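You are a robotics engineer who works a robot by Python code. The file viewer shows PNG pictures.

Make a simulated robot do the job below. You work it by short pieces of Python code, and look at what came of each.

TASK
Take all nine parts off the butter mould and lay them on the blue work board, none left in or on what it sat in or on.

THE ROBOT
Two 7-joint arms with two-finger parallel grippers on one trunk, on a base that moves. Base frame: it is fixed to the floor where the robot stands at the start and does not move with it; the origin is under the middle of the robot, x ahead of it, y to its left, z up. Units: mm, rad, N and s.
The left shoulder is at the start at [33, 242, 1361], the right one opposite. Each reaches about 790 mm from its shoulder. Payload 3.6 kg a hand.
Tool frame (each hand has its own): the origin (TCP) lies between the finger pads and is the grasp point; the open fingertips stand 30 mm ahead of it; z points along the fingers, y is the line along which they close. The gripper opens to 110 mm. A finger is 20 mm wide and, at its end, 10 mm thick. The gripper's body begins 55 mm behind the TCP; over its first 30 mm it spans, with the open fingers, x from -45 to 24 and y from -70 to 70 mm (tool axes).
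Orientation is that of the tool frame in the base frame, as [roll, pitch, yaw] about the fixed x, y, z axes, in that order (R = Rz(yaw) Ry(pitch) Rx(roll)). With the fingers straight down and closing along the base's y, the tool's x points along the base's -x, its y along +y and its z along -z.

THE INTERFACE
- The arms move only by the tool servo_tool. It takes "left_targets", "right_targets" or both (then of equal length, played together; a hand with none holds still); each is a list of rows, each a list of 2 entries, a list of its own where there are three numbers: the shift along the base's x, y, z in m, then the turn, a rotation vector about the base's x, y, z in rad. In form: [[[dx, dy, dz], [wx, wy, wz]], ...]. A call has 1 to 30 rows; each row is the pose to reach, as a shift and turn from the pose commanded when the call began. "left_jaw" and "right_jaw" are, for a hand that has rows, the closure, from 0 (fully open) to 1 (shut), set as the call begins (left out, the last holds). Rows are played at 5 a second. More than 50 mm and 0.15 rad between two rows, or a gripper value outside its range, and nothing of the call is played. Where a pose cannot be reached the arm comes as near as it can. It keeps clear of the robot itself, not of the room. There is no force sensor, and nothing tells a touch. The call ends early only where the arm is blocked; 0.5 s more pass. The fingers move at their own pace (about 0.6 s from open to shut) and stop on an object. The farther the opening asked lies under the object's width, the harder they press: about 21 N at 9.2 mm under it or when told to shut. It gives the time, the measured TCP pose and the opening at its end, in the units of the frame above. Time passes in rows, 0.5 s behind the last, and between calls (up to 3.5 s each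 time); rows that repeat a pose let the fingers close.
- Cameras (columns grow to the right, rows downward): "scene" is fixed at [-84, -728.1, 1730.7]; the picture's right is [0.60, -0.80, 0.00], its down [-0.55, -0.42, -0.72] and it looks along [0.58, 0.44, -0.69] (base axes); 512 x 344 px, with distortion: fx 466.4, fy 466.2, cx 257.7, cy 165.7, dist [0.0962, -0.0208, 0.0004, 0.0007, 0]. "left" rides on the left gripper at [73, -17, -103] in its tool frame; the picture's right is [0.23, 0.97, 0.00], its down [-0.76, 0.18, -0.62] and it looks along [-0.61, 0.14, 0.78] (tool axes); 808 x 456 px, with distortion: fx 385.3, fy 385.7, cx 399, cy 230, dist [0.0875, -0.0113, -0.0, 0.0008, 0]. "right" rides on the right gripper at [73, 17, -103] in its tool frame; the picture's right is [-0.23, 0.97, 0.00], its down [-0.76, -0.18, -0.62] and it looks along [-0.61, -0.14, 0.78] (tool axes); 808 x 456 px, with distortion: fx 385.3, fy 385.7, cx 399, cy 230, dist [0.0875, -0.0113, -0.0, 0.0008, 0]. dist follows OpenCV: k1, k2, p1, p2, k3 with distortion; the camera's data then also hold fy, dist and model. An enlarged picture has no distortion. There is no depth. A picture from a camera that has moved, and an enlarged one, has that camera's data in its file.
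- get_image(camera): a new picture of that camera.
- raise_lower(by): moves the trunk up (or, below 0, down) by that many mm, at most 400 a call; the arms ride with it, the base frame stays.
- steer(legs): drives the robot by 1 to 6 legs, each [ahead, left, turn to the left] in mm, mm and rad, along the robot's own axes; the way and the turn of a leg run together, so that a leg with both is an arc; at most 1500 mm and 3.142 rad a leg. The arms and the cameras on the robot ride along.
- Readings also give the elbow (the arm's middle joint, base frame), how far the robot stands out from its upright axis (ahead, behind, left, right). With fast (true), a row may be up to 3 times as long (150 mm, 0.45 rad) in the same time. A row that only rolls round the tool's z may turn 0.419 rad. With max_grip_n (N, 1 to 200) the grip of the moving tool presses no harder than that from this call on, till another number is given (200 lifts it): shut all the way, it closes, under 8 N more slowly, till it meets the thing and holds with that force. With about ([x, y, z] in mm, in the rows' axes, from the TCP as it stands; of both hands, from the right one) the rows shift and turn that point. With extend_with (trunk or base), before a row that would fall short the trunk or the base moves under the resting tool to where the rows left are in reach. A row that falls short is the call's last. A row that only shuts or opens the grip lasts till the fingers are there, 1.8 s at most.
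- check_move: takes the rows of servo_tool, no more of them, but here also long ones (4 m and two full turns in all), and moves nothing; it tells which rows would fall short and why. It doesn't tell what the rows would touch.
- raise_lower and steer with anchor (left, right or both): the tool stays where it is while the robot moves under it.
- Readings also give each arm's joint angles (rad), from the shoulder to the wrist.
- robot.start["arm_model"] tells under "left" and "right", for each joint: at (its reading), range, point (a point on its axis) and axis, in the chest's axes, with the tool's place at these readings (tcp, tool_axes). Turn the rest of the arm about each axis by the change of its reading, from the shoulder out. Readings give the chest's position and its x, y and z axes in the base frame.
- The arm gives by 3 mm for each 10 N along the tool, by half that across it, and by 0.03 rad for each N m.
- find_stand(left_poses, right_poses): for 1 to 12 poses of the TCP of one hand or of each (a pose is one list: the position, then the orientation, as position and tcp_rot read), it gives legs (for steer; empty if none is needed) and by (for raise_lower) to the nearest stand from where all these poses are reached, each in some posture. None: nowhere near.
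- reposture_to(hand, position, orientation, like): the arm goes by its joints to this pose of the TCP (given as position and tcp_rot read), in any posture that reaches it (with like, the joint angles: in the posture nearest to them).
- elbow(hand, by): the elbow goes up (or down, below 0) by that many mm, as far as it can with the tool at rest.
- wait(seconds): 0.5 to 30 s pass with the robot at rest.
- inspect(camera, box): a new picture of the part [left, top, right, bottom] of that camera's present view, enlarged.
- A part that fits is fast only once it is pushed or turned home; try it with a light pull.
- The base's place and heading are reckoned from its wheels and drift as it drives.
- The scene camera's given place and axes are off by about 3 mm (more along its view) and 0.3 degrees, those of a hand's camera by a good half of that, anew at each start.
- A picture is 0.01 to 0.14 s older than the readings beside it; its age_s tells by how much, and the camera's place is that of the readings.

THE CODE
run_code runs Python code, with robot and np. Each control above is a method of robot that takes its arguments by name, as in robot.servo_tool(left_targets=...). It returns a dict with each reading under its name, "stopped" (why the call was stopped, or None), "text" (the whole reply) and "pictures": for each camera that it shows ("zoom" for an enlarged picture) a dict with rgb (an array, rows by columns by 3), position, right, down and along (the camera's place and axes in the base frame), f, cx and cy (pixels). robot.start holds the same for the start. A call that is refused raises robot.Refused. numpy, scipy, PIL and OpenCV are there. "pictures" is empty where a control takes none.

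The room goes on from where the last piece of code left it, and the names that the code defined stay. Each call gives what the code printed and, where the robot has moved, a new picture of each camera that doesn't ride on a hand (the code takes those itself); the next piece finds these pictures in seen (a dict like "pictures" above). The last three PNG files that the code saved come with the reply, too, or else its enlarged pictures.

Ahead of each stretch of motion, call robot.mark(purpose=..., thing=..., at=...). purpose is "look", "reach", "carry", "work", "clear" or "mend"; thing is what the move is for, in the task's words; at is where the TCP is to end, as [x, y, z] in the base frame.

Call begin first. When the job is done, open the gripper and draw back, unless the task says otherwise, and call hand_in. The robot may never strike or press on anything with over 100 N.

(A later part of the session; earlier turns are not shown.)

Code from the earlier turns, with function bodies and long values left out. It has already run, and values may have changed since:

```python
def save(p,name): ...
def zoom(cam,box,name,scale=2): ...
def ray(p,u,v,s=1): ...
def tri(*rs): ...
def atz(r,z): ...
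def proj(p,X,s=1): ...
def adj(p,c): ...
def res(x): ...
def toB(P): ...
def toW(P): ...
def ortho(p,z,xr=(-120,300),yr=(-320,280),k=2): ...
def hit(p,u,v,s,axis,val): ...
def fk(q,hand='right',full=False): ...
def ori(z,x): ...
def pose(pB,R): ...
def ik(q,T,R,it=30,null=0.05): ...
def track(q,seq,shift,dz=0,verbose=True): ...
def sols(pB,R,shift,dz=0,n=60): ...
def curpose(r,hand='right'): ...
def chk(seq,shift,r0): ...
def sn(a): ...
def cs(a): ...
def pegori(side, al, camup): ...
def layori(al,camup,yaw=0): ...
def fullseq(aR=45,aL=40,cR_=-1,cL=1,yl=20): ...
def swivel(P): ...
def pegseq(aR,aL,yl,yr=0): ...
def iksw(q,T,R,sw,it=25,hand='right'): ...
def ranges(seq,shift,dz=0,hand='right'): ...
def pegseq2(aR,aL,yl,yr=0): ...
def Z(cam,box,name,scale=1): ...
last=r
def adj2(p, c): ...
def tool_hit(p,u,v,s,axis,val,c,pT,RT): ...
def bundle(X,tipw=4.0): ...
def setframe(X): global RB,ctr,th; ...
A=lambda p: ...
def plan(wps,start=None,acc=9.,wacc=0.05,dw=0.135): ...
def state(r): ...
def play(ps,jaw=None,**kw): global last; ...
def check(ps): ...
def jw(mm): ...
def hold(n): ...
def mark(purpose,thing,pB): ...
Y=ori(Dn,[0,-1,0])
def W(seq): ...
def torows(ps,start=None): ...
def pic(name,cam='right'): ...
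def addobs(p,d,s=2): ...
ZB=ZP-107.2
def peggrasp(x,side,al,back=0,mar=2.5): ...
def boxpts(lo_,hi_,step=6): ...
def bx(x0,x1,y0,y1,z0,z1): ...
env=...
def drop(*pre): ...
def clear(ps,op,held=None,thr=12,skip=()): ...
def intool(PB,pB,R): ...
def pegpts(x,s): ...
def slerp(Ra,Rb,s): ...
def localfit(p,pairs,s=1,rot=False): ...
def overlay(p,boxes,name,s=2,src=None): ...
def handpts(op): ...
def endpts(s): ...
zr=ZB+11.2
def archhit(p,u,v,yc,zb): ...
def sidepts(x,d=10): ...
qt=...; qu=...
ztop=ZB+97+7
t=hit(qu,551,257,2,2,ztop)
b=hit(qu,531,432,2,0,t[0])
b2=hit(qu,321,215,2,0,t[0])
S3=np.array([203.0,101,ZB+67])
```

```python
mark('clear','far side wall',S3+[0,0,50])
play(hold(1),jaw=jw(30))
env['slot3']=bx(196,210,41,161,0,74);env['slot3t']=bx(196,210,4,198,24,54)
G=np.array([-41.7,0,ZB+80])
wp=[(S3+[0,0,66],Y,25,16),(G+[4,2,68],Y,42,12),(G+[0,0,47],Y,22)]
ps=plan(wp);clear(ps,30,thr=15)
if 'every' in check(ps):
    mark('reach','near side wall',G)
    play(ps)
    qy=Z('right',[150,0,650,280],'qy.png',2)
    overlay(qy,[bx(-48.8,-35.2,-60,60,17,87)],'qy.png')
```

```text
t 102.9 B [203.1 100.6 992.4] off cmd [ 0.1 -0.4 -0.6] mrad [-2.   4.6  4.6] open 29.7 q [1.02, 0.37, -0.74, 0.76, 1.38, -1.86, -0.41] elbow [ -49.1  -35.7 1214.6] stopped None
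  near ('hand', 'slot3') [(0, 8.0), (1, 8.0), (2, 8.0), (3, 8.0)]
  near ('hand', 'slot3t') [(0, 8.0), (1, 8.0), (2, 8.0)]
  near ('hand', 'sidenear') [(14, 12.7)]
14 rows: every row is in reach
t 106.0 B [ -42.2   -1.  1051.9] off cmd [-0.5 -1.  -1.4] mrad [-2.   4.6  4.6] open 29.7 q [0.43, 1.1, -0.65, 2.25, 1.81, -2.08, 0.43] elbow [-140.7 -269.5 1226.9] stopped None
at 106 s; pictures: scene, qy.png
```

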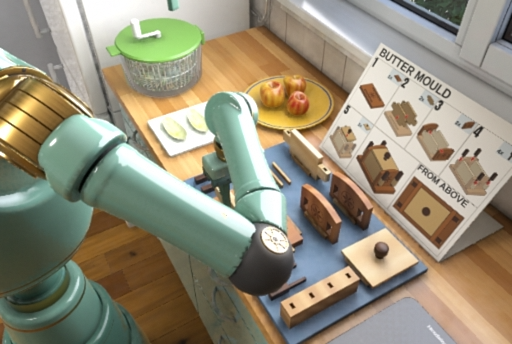

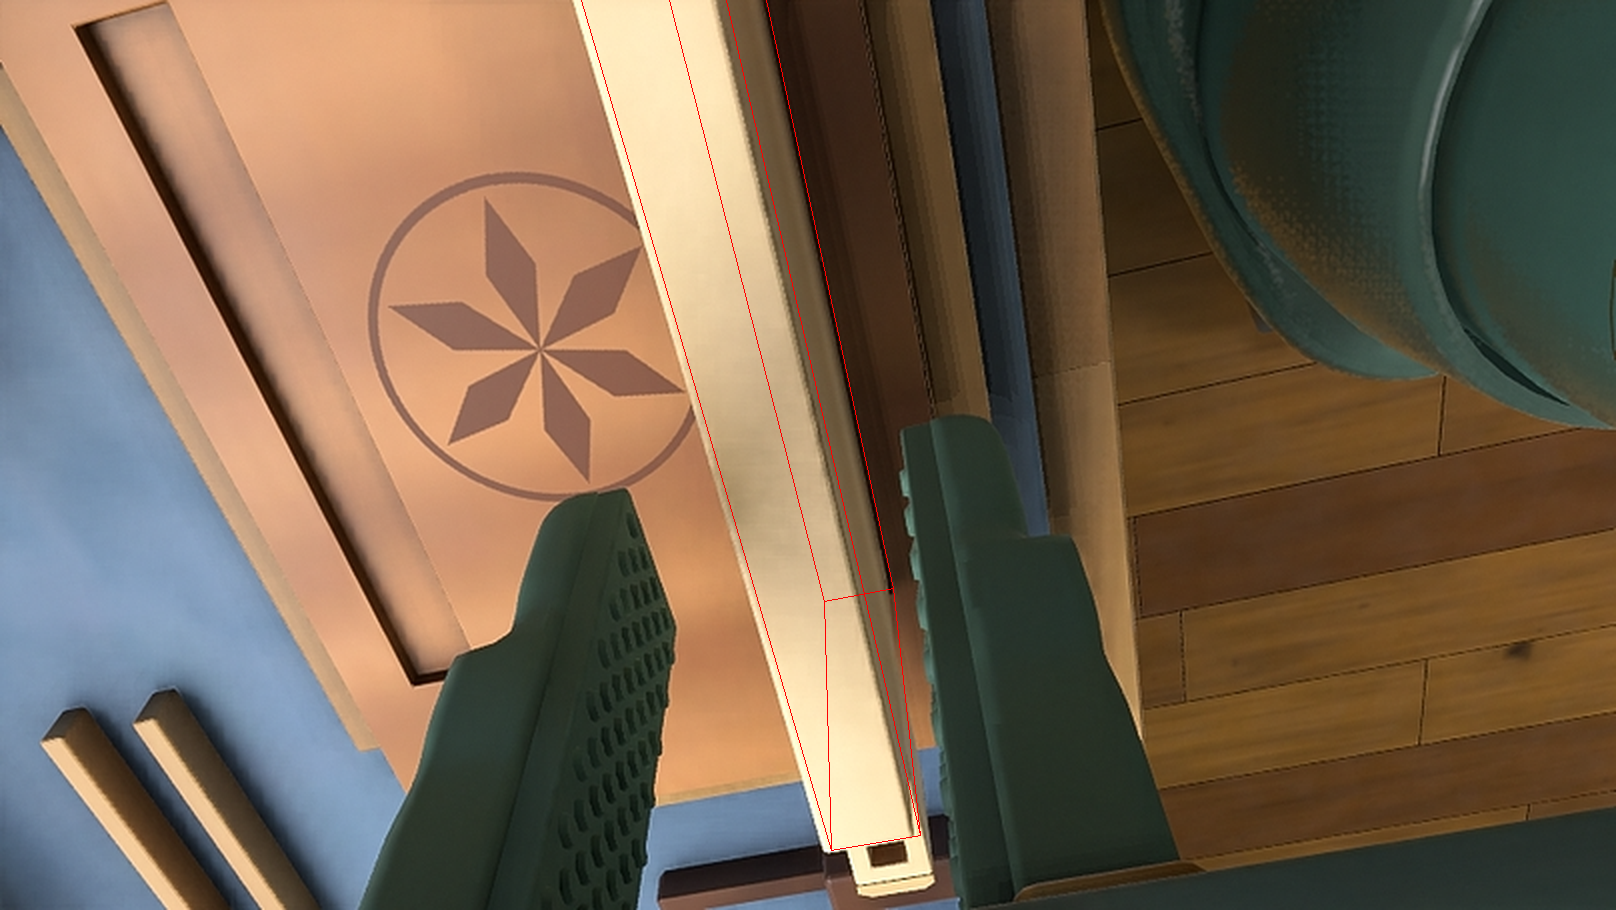

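```python
G=np.array([-41.3,0,ZB+80])
play(plan([(G,Y,16)]))
play(hold(1),jaw=1)
held=intool(sidepts(-41.3,4),G,Y);drop('sidenear')
S4=np.array([123.0,101,ZB+67])
ps=plan([(G+[0,0,12],Y,7),(G+[0,0,34],Y,16,10),([75,106,ZB+112],Y,38,25),(S4+[-3,2,38],Y,30,10),(S4+[0,0,20],Y,16)])
clear(ps,13.8,held,thr=15)
if 'every' in check(ps) and 12<last['right_opening']<15:
    mark('carry','near side wall',S4)
    play(ps)
    qz=Z('right',[230,0,560,270],'qz.png',2)
    ra=Z('scene',[235,125,335,215],'ra.png',2)
```

```text
t 107.3 B [ -40.9   -0.2 1007.2] off cmd [ 0.4 -0.2  0.9] mrad [-2.   4.6  2.6] open 29.7 q [0.31, 1.03, -0.64, 2.17, 1.63, -1.99, 0.32] elbow [-159.  -265.3 1199.8] stopped None
t 107.9 B [ -41.1   -0.5 1006.9] off cmd [ 0.2 -0.5  0.6] mrad [-2.   4.6  2.6] open 13.9 q [0.31, 1.03, -0.64, 2.17, 1.63, -1.99, 0.32] elbow [-158.1 -265.8 1197.4] stopped None
  near ('part', 'board') [(0, 13.0)]
  near ('part', 'base') [(0, -4.0), (1, -0.2), (2, 6.3), (3, 14.9)]
  near ('part', 'cleatx') [(0, 3.0), (1, 6.8), (2, 13.3)]
  near ('part', 'cleaty') [(0, 3.0), (1, 6.8), (2, 13.3)]
  near ('part', 'rail111_100') [(12, 12.6), (13, 8.9)]
  near ('part', 'rail133_100') [(12, 12.6), (13, 8.7)]
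  near ('part', 'slot2') [(13, 15.0)]
13 rows: every row is in reach
t 110.8 B [ 123.4  103.  1014. ] off cmd [0.4 2.  0.7] mrad [-0.   4.6  4.7] open 14.0 q [0.81, 0.55, -0.72, 1.38, 1.59, -2.15, 0.05] elbow [ -75.7 -104.5 1177.4] stopped None
at 111 s; pictures: scene, qz.png, ra.png
```

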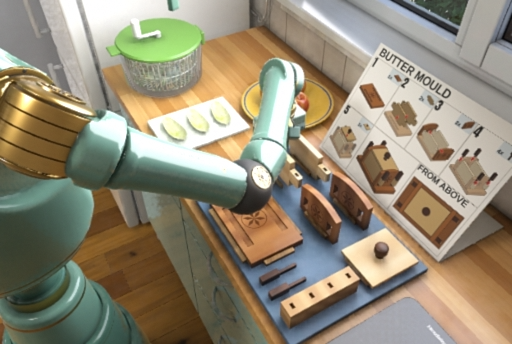

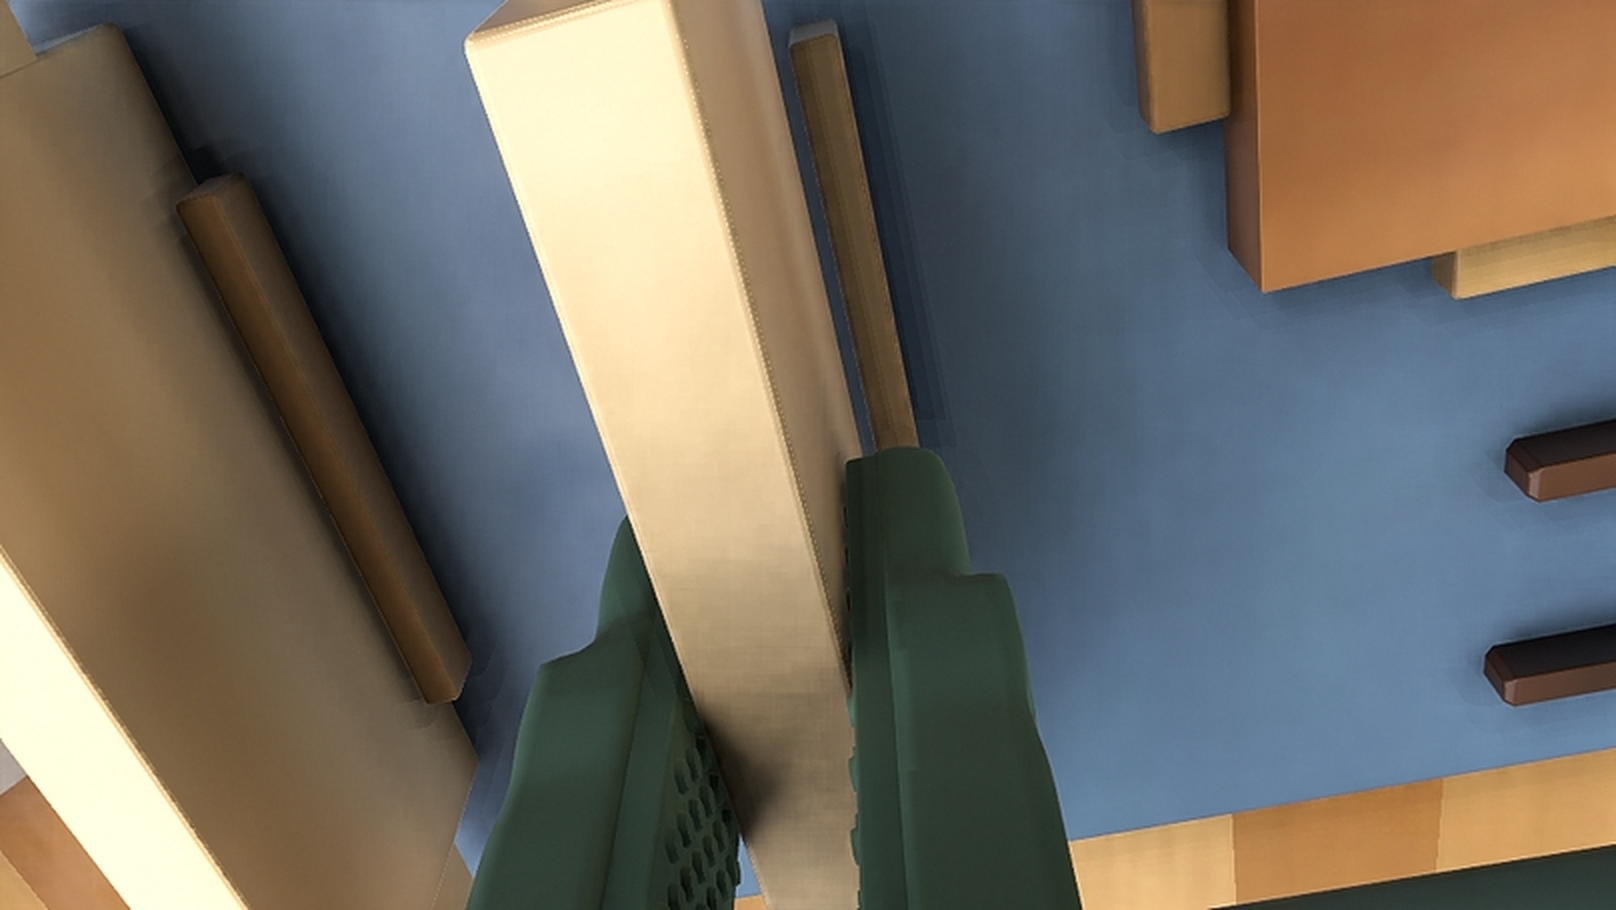

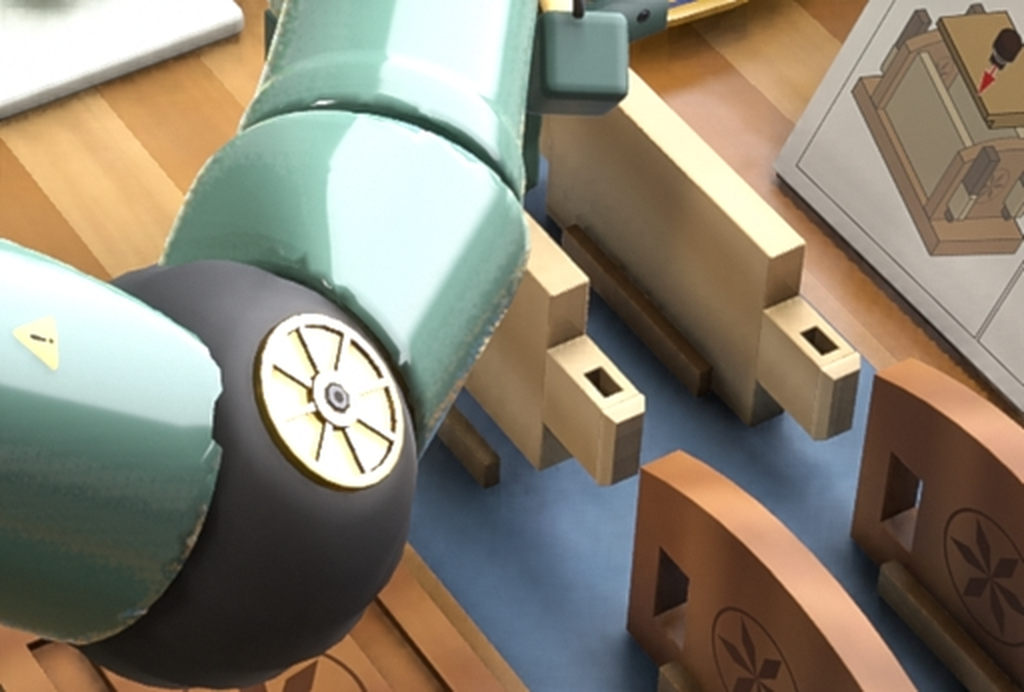

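```python
play(plan([(S4+[0,0,-0.3],Y,5)]))
rb=Z('scene',[235,125,335,215],'rb.png',2)
```

```text
t 112.1 B [123.1 101.2 992.6] off cmd [ 0.1  0.2 -0.4] mrad [-0.   4.6  4.7] open 14.0 q [0.78, 0.53, -0.72, 1.34, 1.53, -2.08, -0.01] elbow [ -83.2 -102.9 1169.9] stopped None
at 112 s; pictures: scene, rb.png
```

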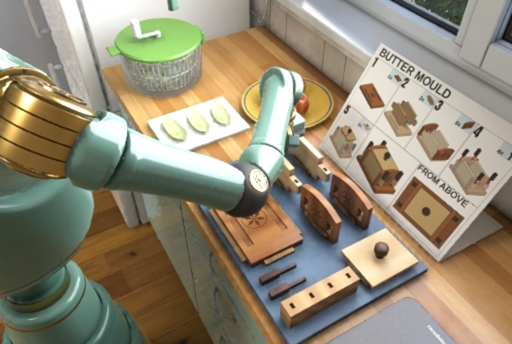

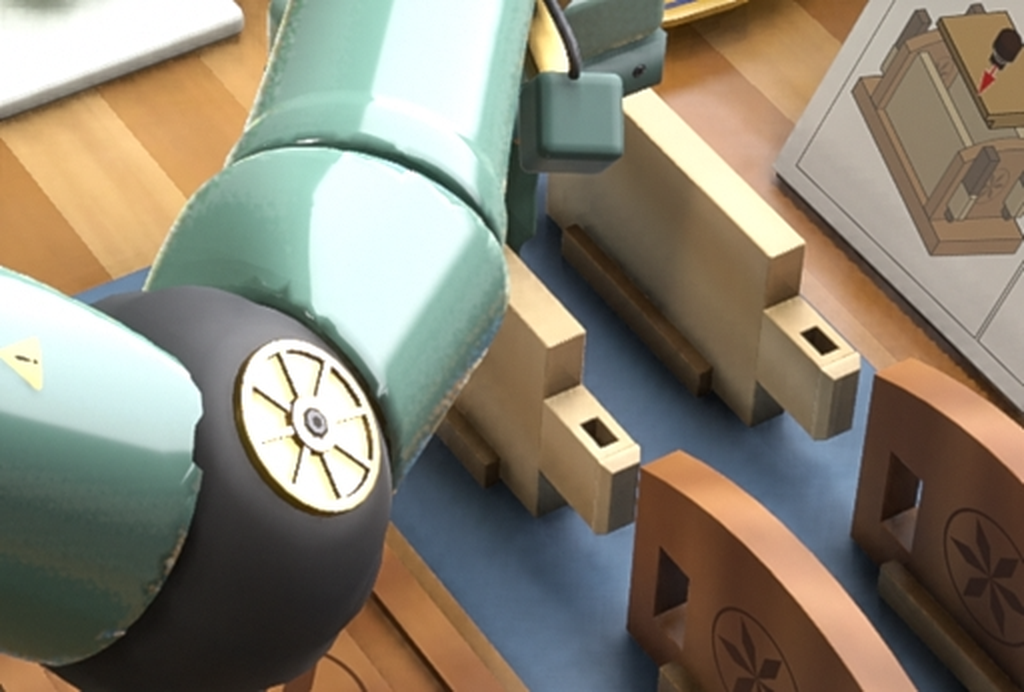

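```python
env['slot4']=bx(116,130,41,161,0,74)
End=np.array([90,95,ZB+290])
mark('clear','near side wall',End)
play(hold(1),jaw=jw(50))
play(plan([(S4+[0,0,60],Y,25)]))
ps=plan([(End,Y,40)]);clear(ps,110,thr=15)
if 'every' in check(ps):play(ps,jaw=0)
rc=Z('scene',[170,110,440,344],'rc.png',2)
rd=pic('rd.png')
re_=pic('re.png','left')
```

```text
t 112.9 B [123.3 101.5 992.2] off cmd [ 0.3  0.5 -0.8] mrad [-3.  -1.6  5.7] open 49.8 q [0.78, 0.53, -0.72, 1.34, 1.52, -2.08, -0.01] elbow [ -81.1 -102.6 1171.6] stopped None
t 114.4 B [ 123.2  101.9 1052.9] off cmd [ 0.2  0.9 -0.4] mrad [3.  2.6 1.7] open 49.8 q [0.87, 0.59, -0.74, 1.45, 1.74, -2.26, 0.17] elbow [ -64.9 -113.5 1195.7] stopped None
9 rows: every row is in reach
t 116.6 B [  90.4   94.7 1215.4] off cmd [ 0.4 -0.3 -0.9] mrad [2.  2.6 3.7] open 109.3 q [1.37, 0.8, -1.09, 1.68, 2.37, -2.43, 0.58] elbow [ -33.3 -156.4 1320. ] stopped None
at 117 s; pictures: scene, rc.png, rd.png, re.png
```

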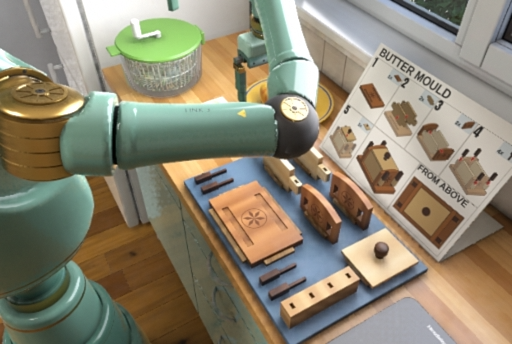

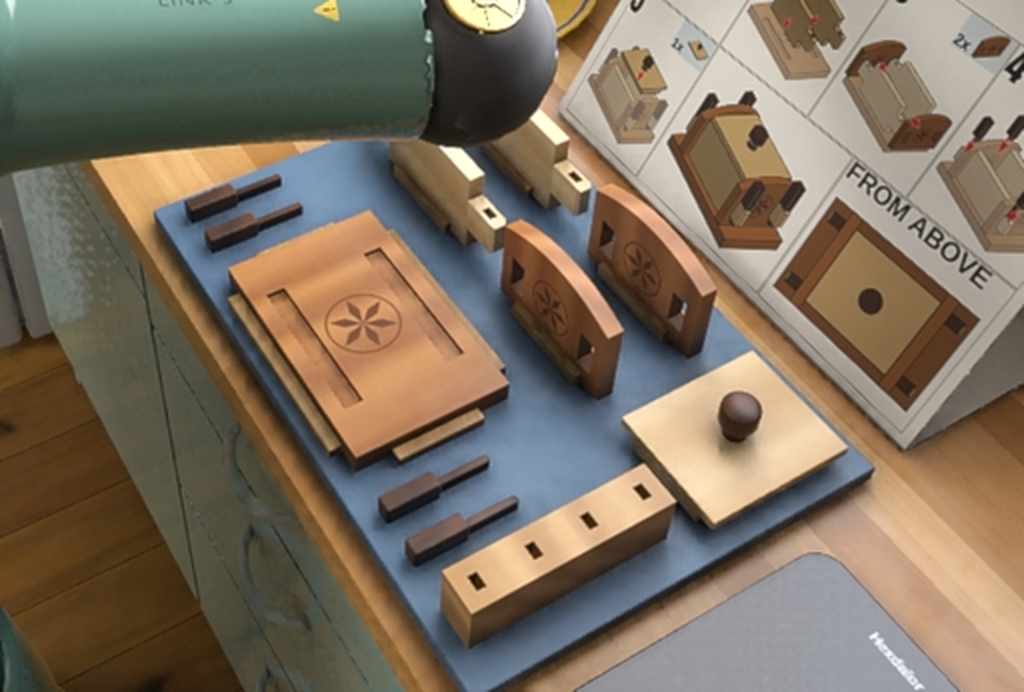

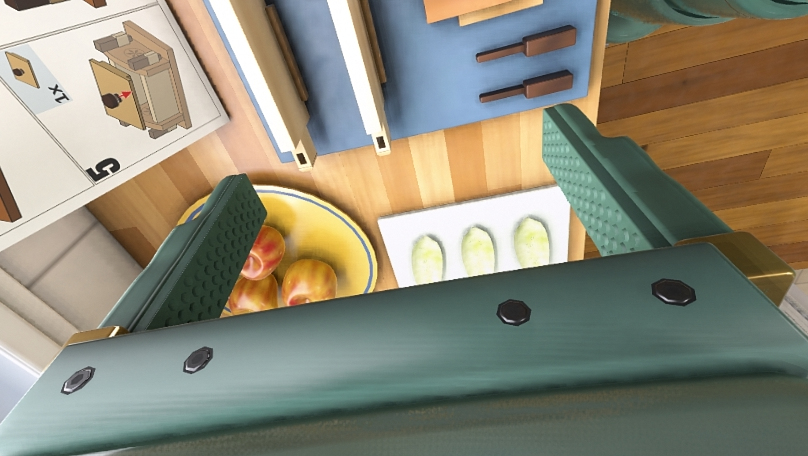

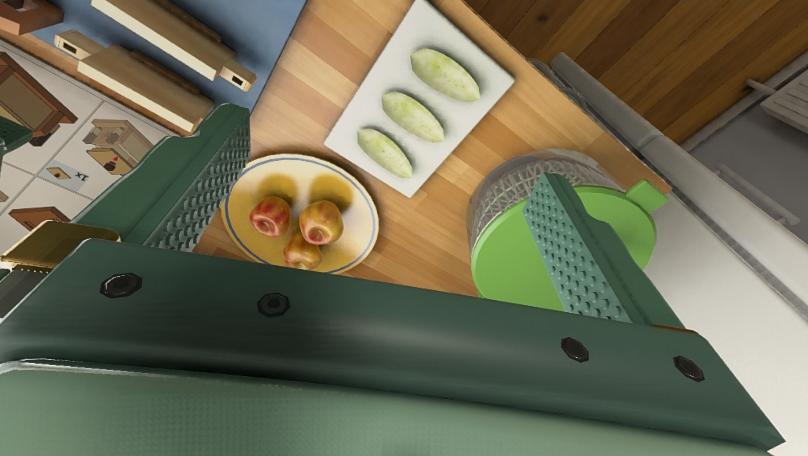

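Request:
hand_in()

```text
Handed in.
```

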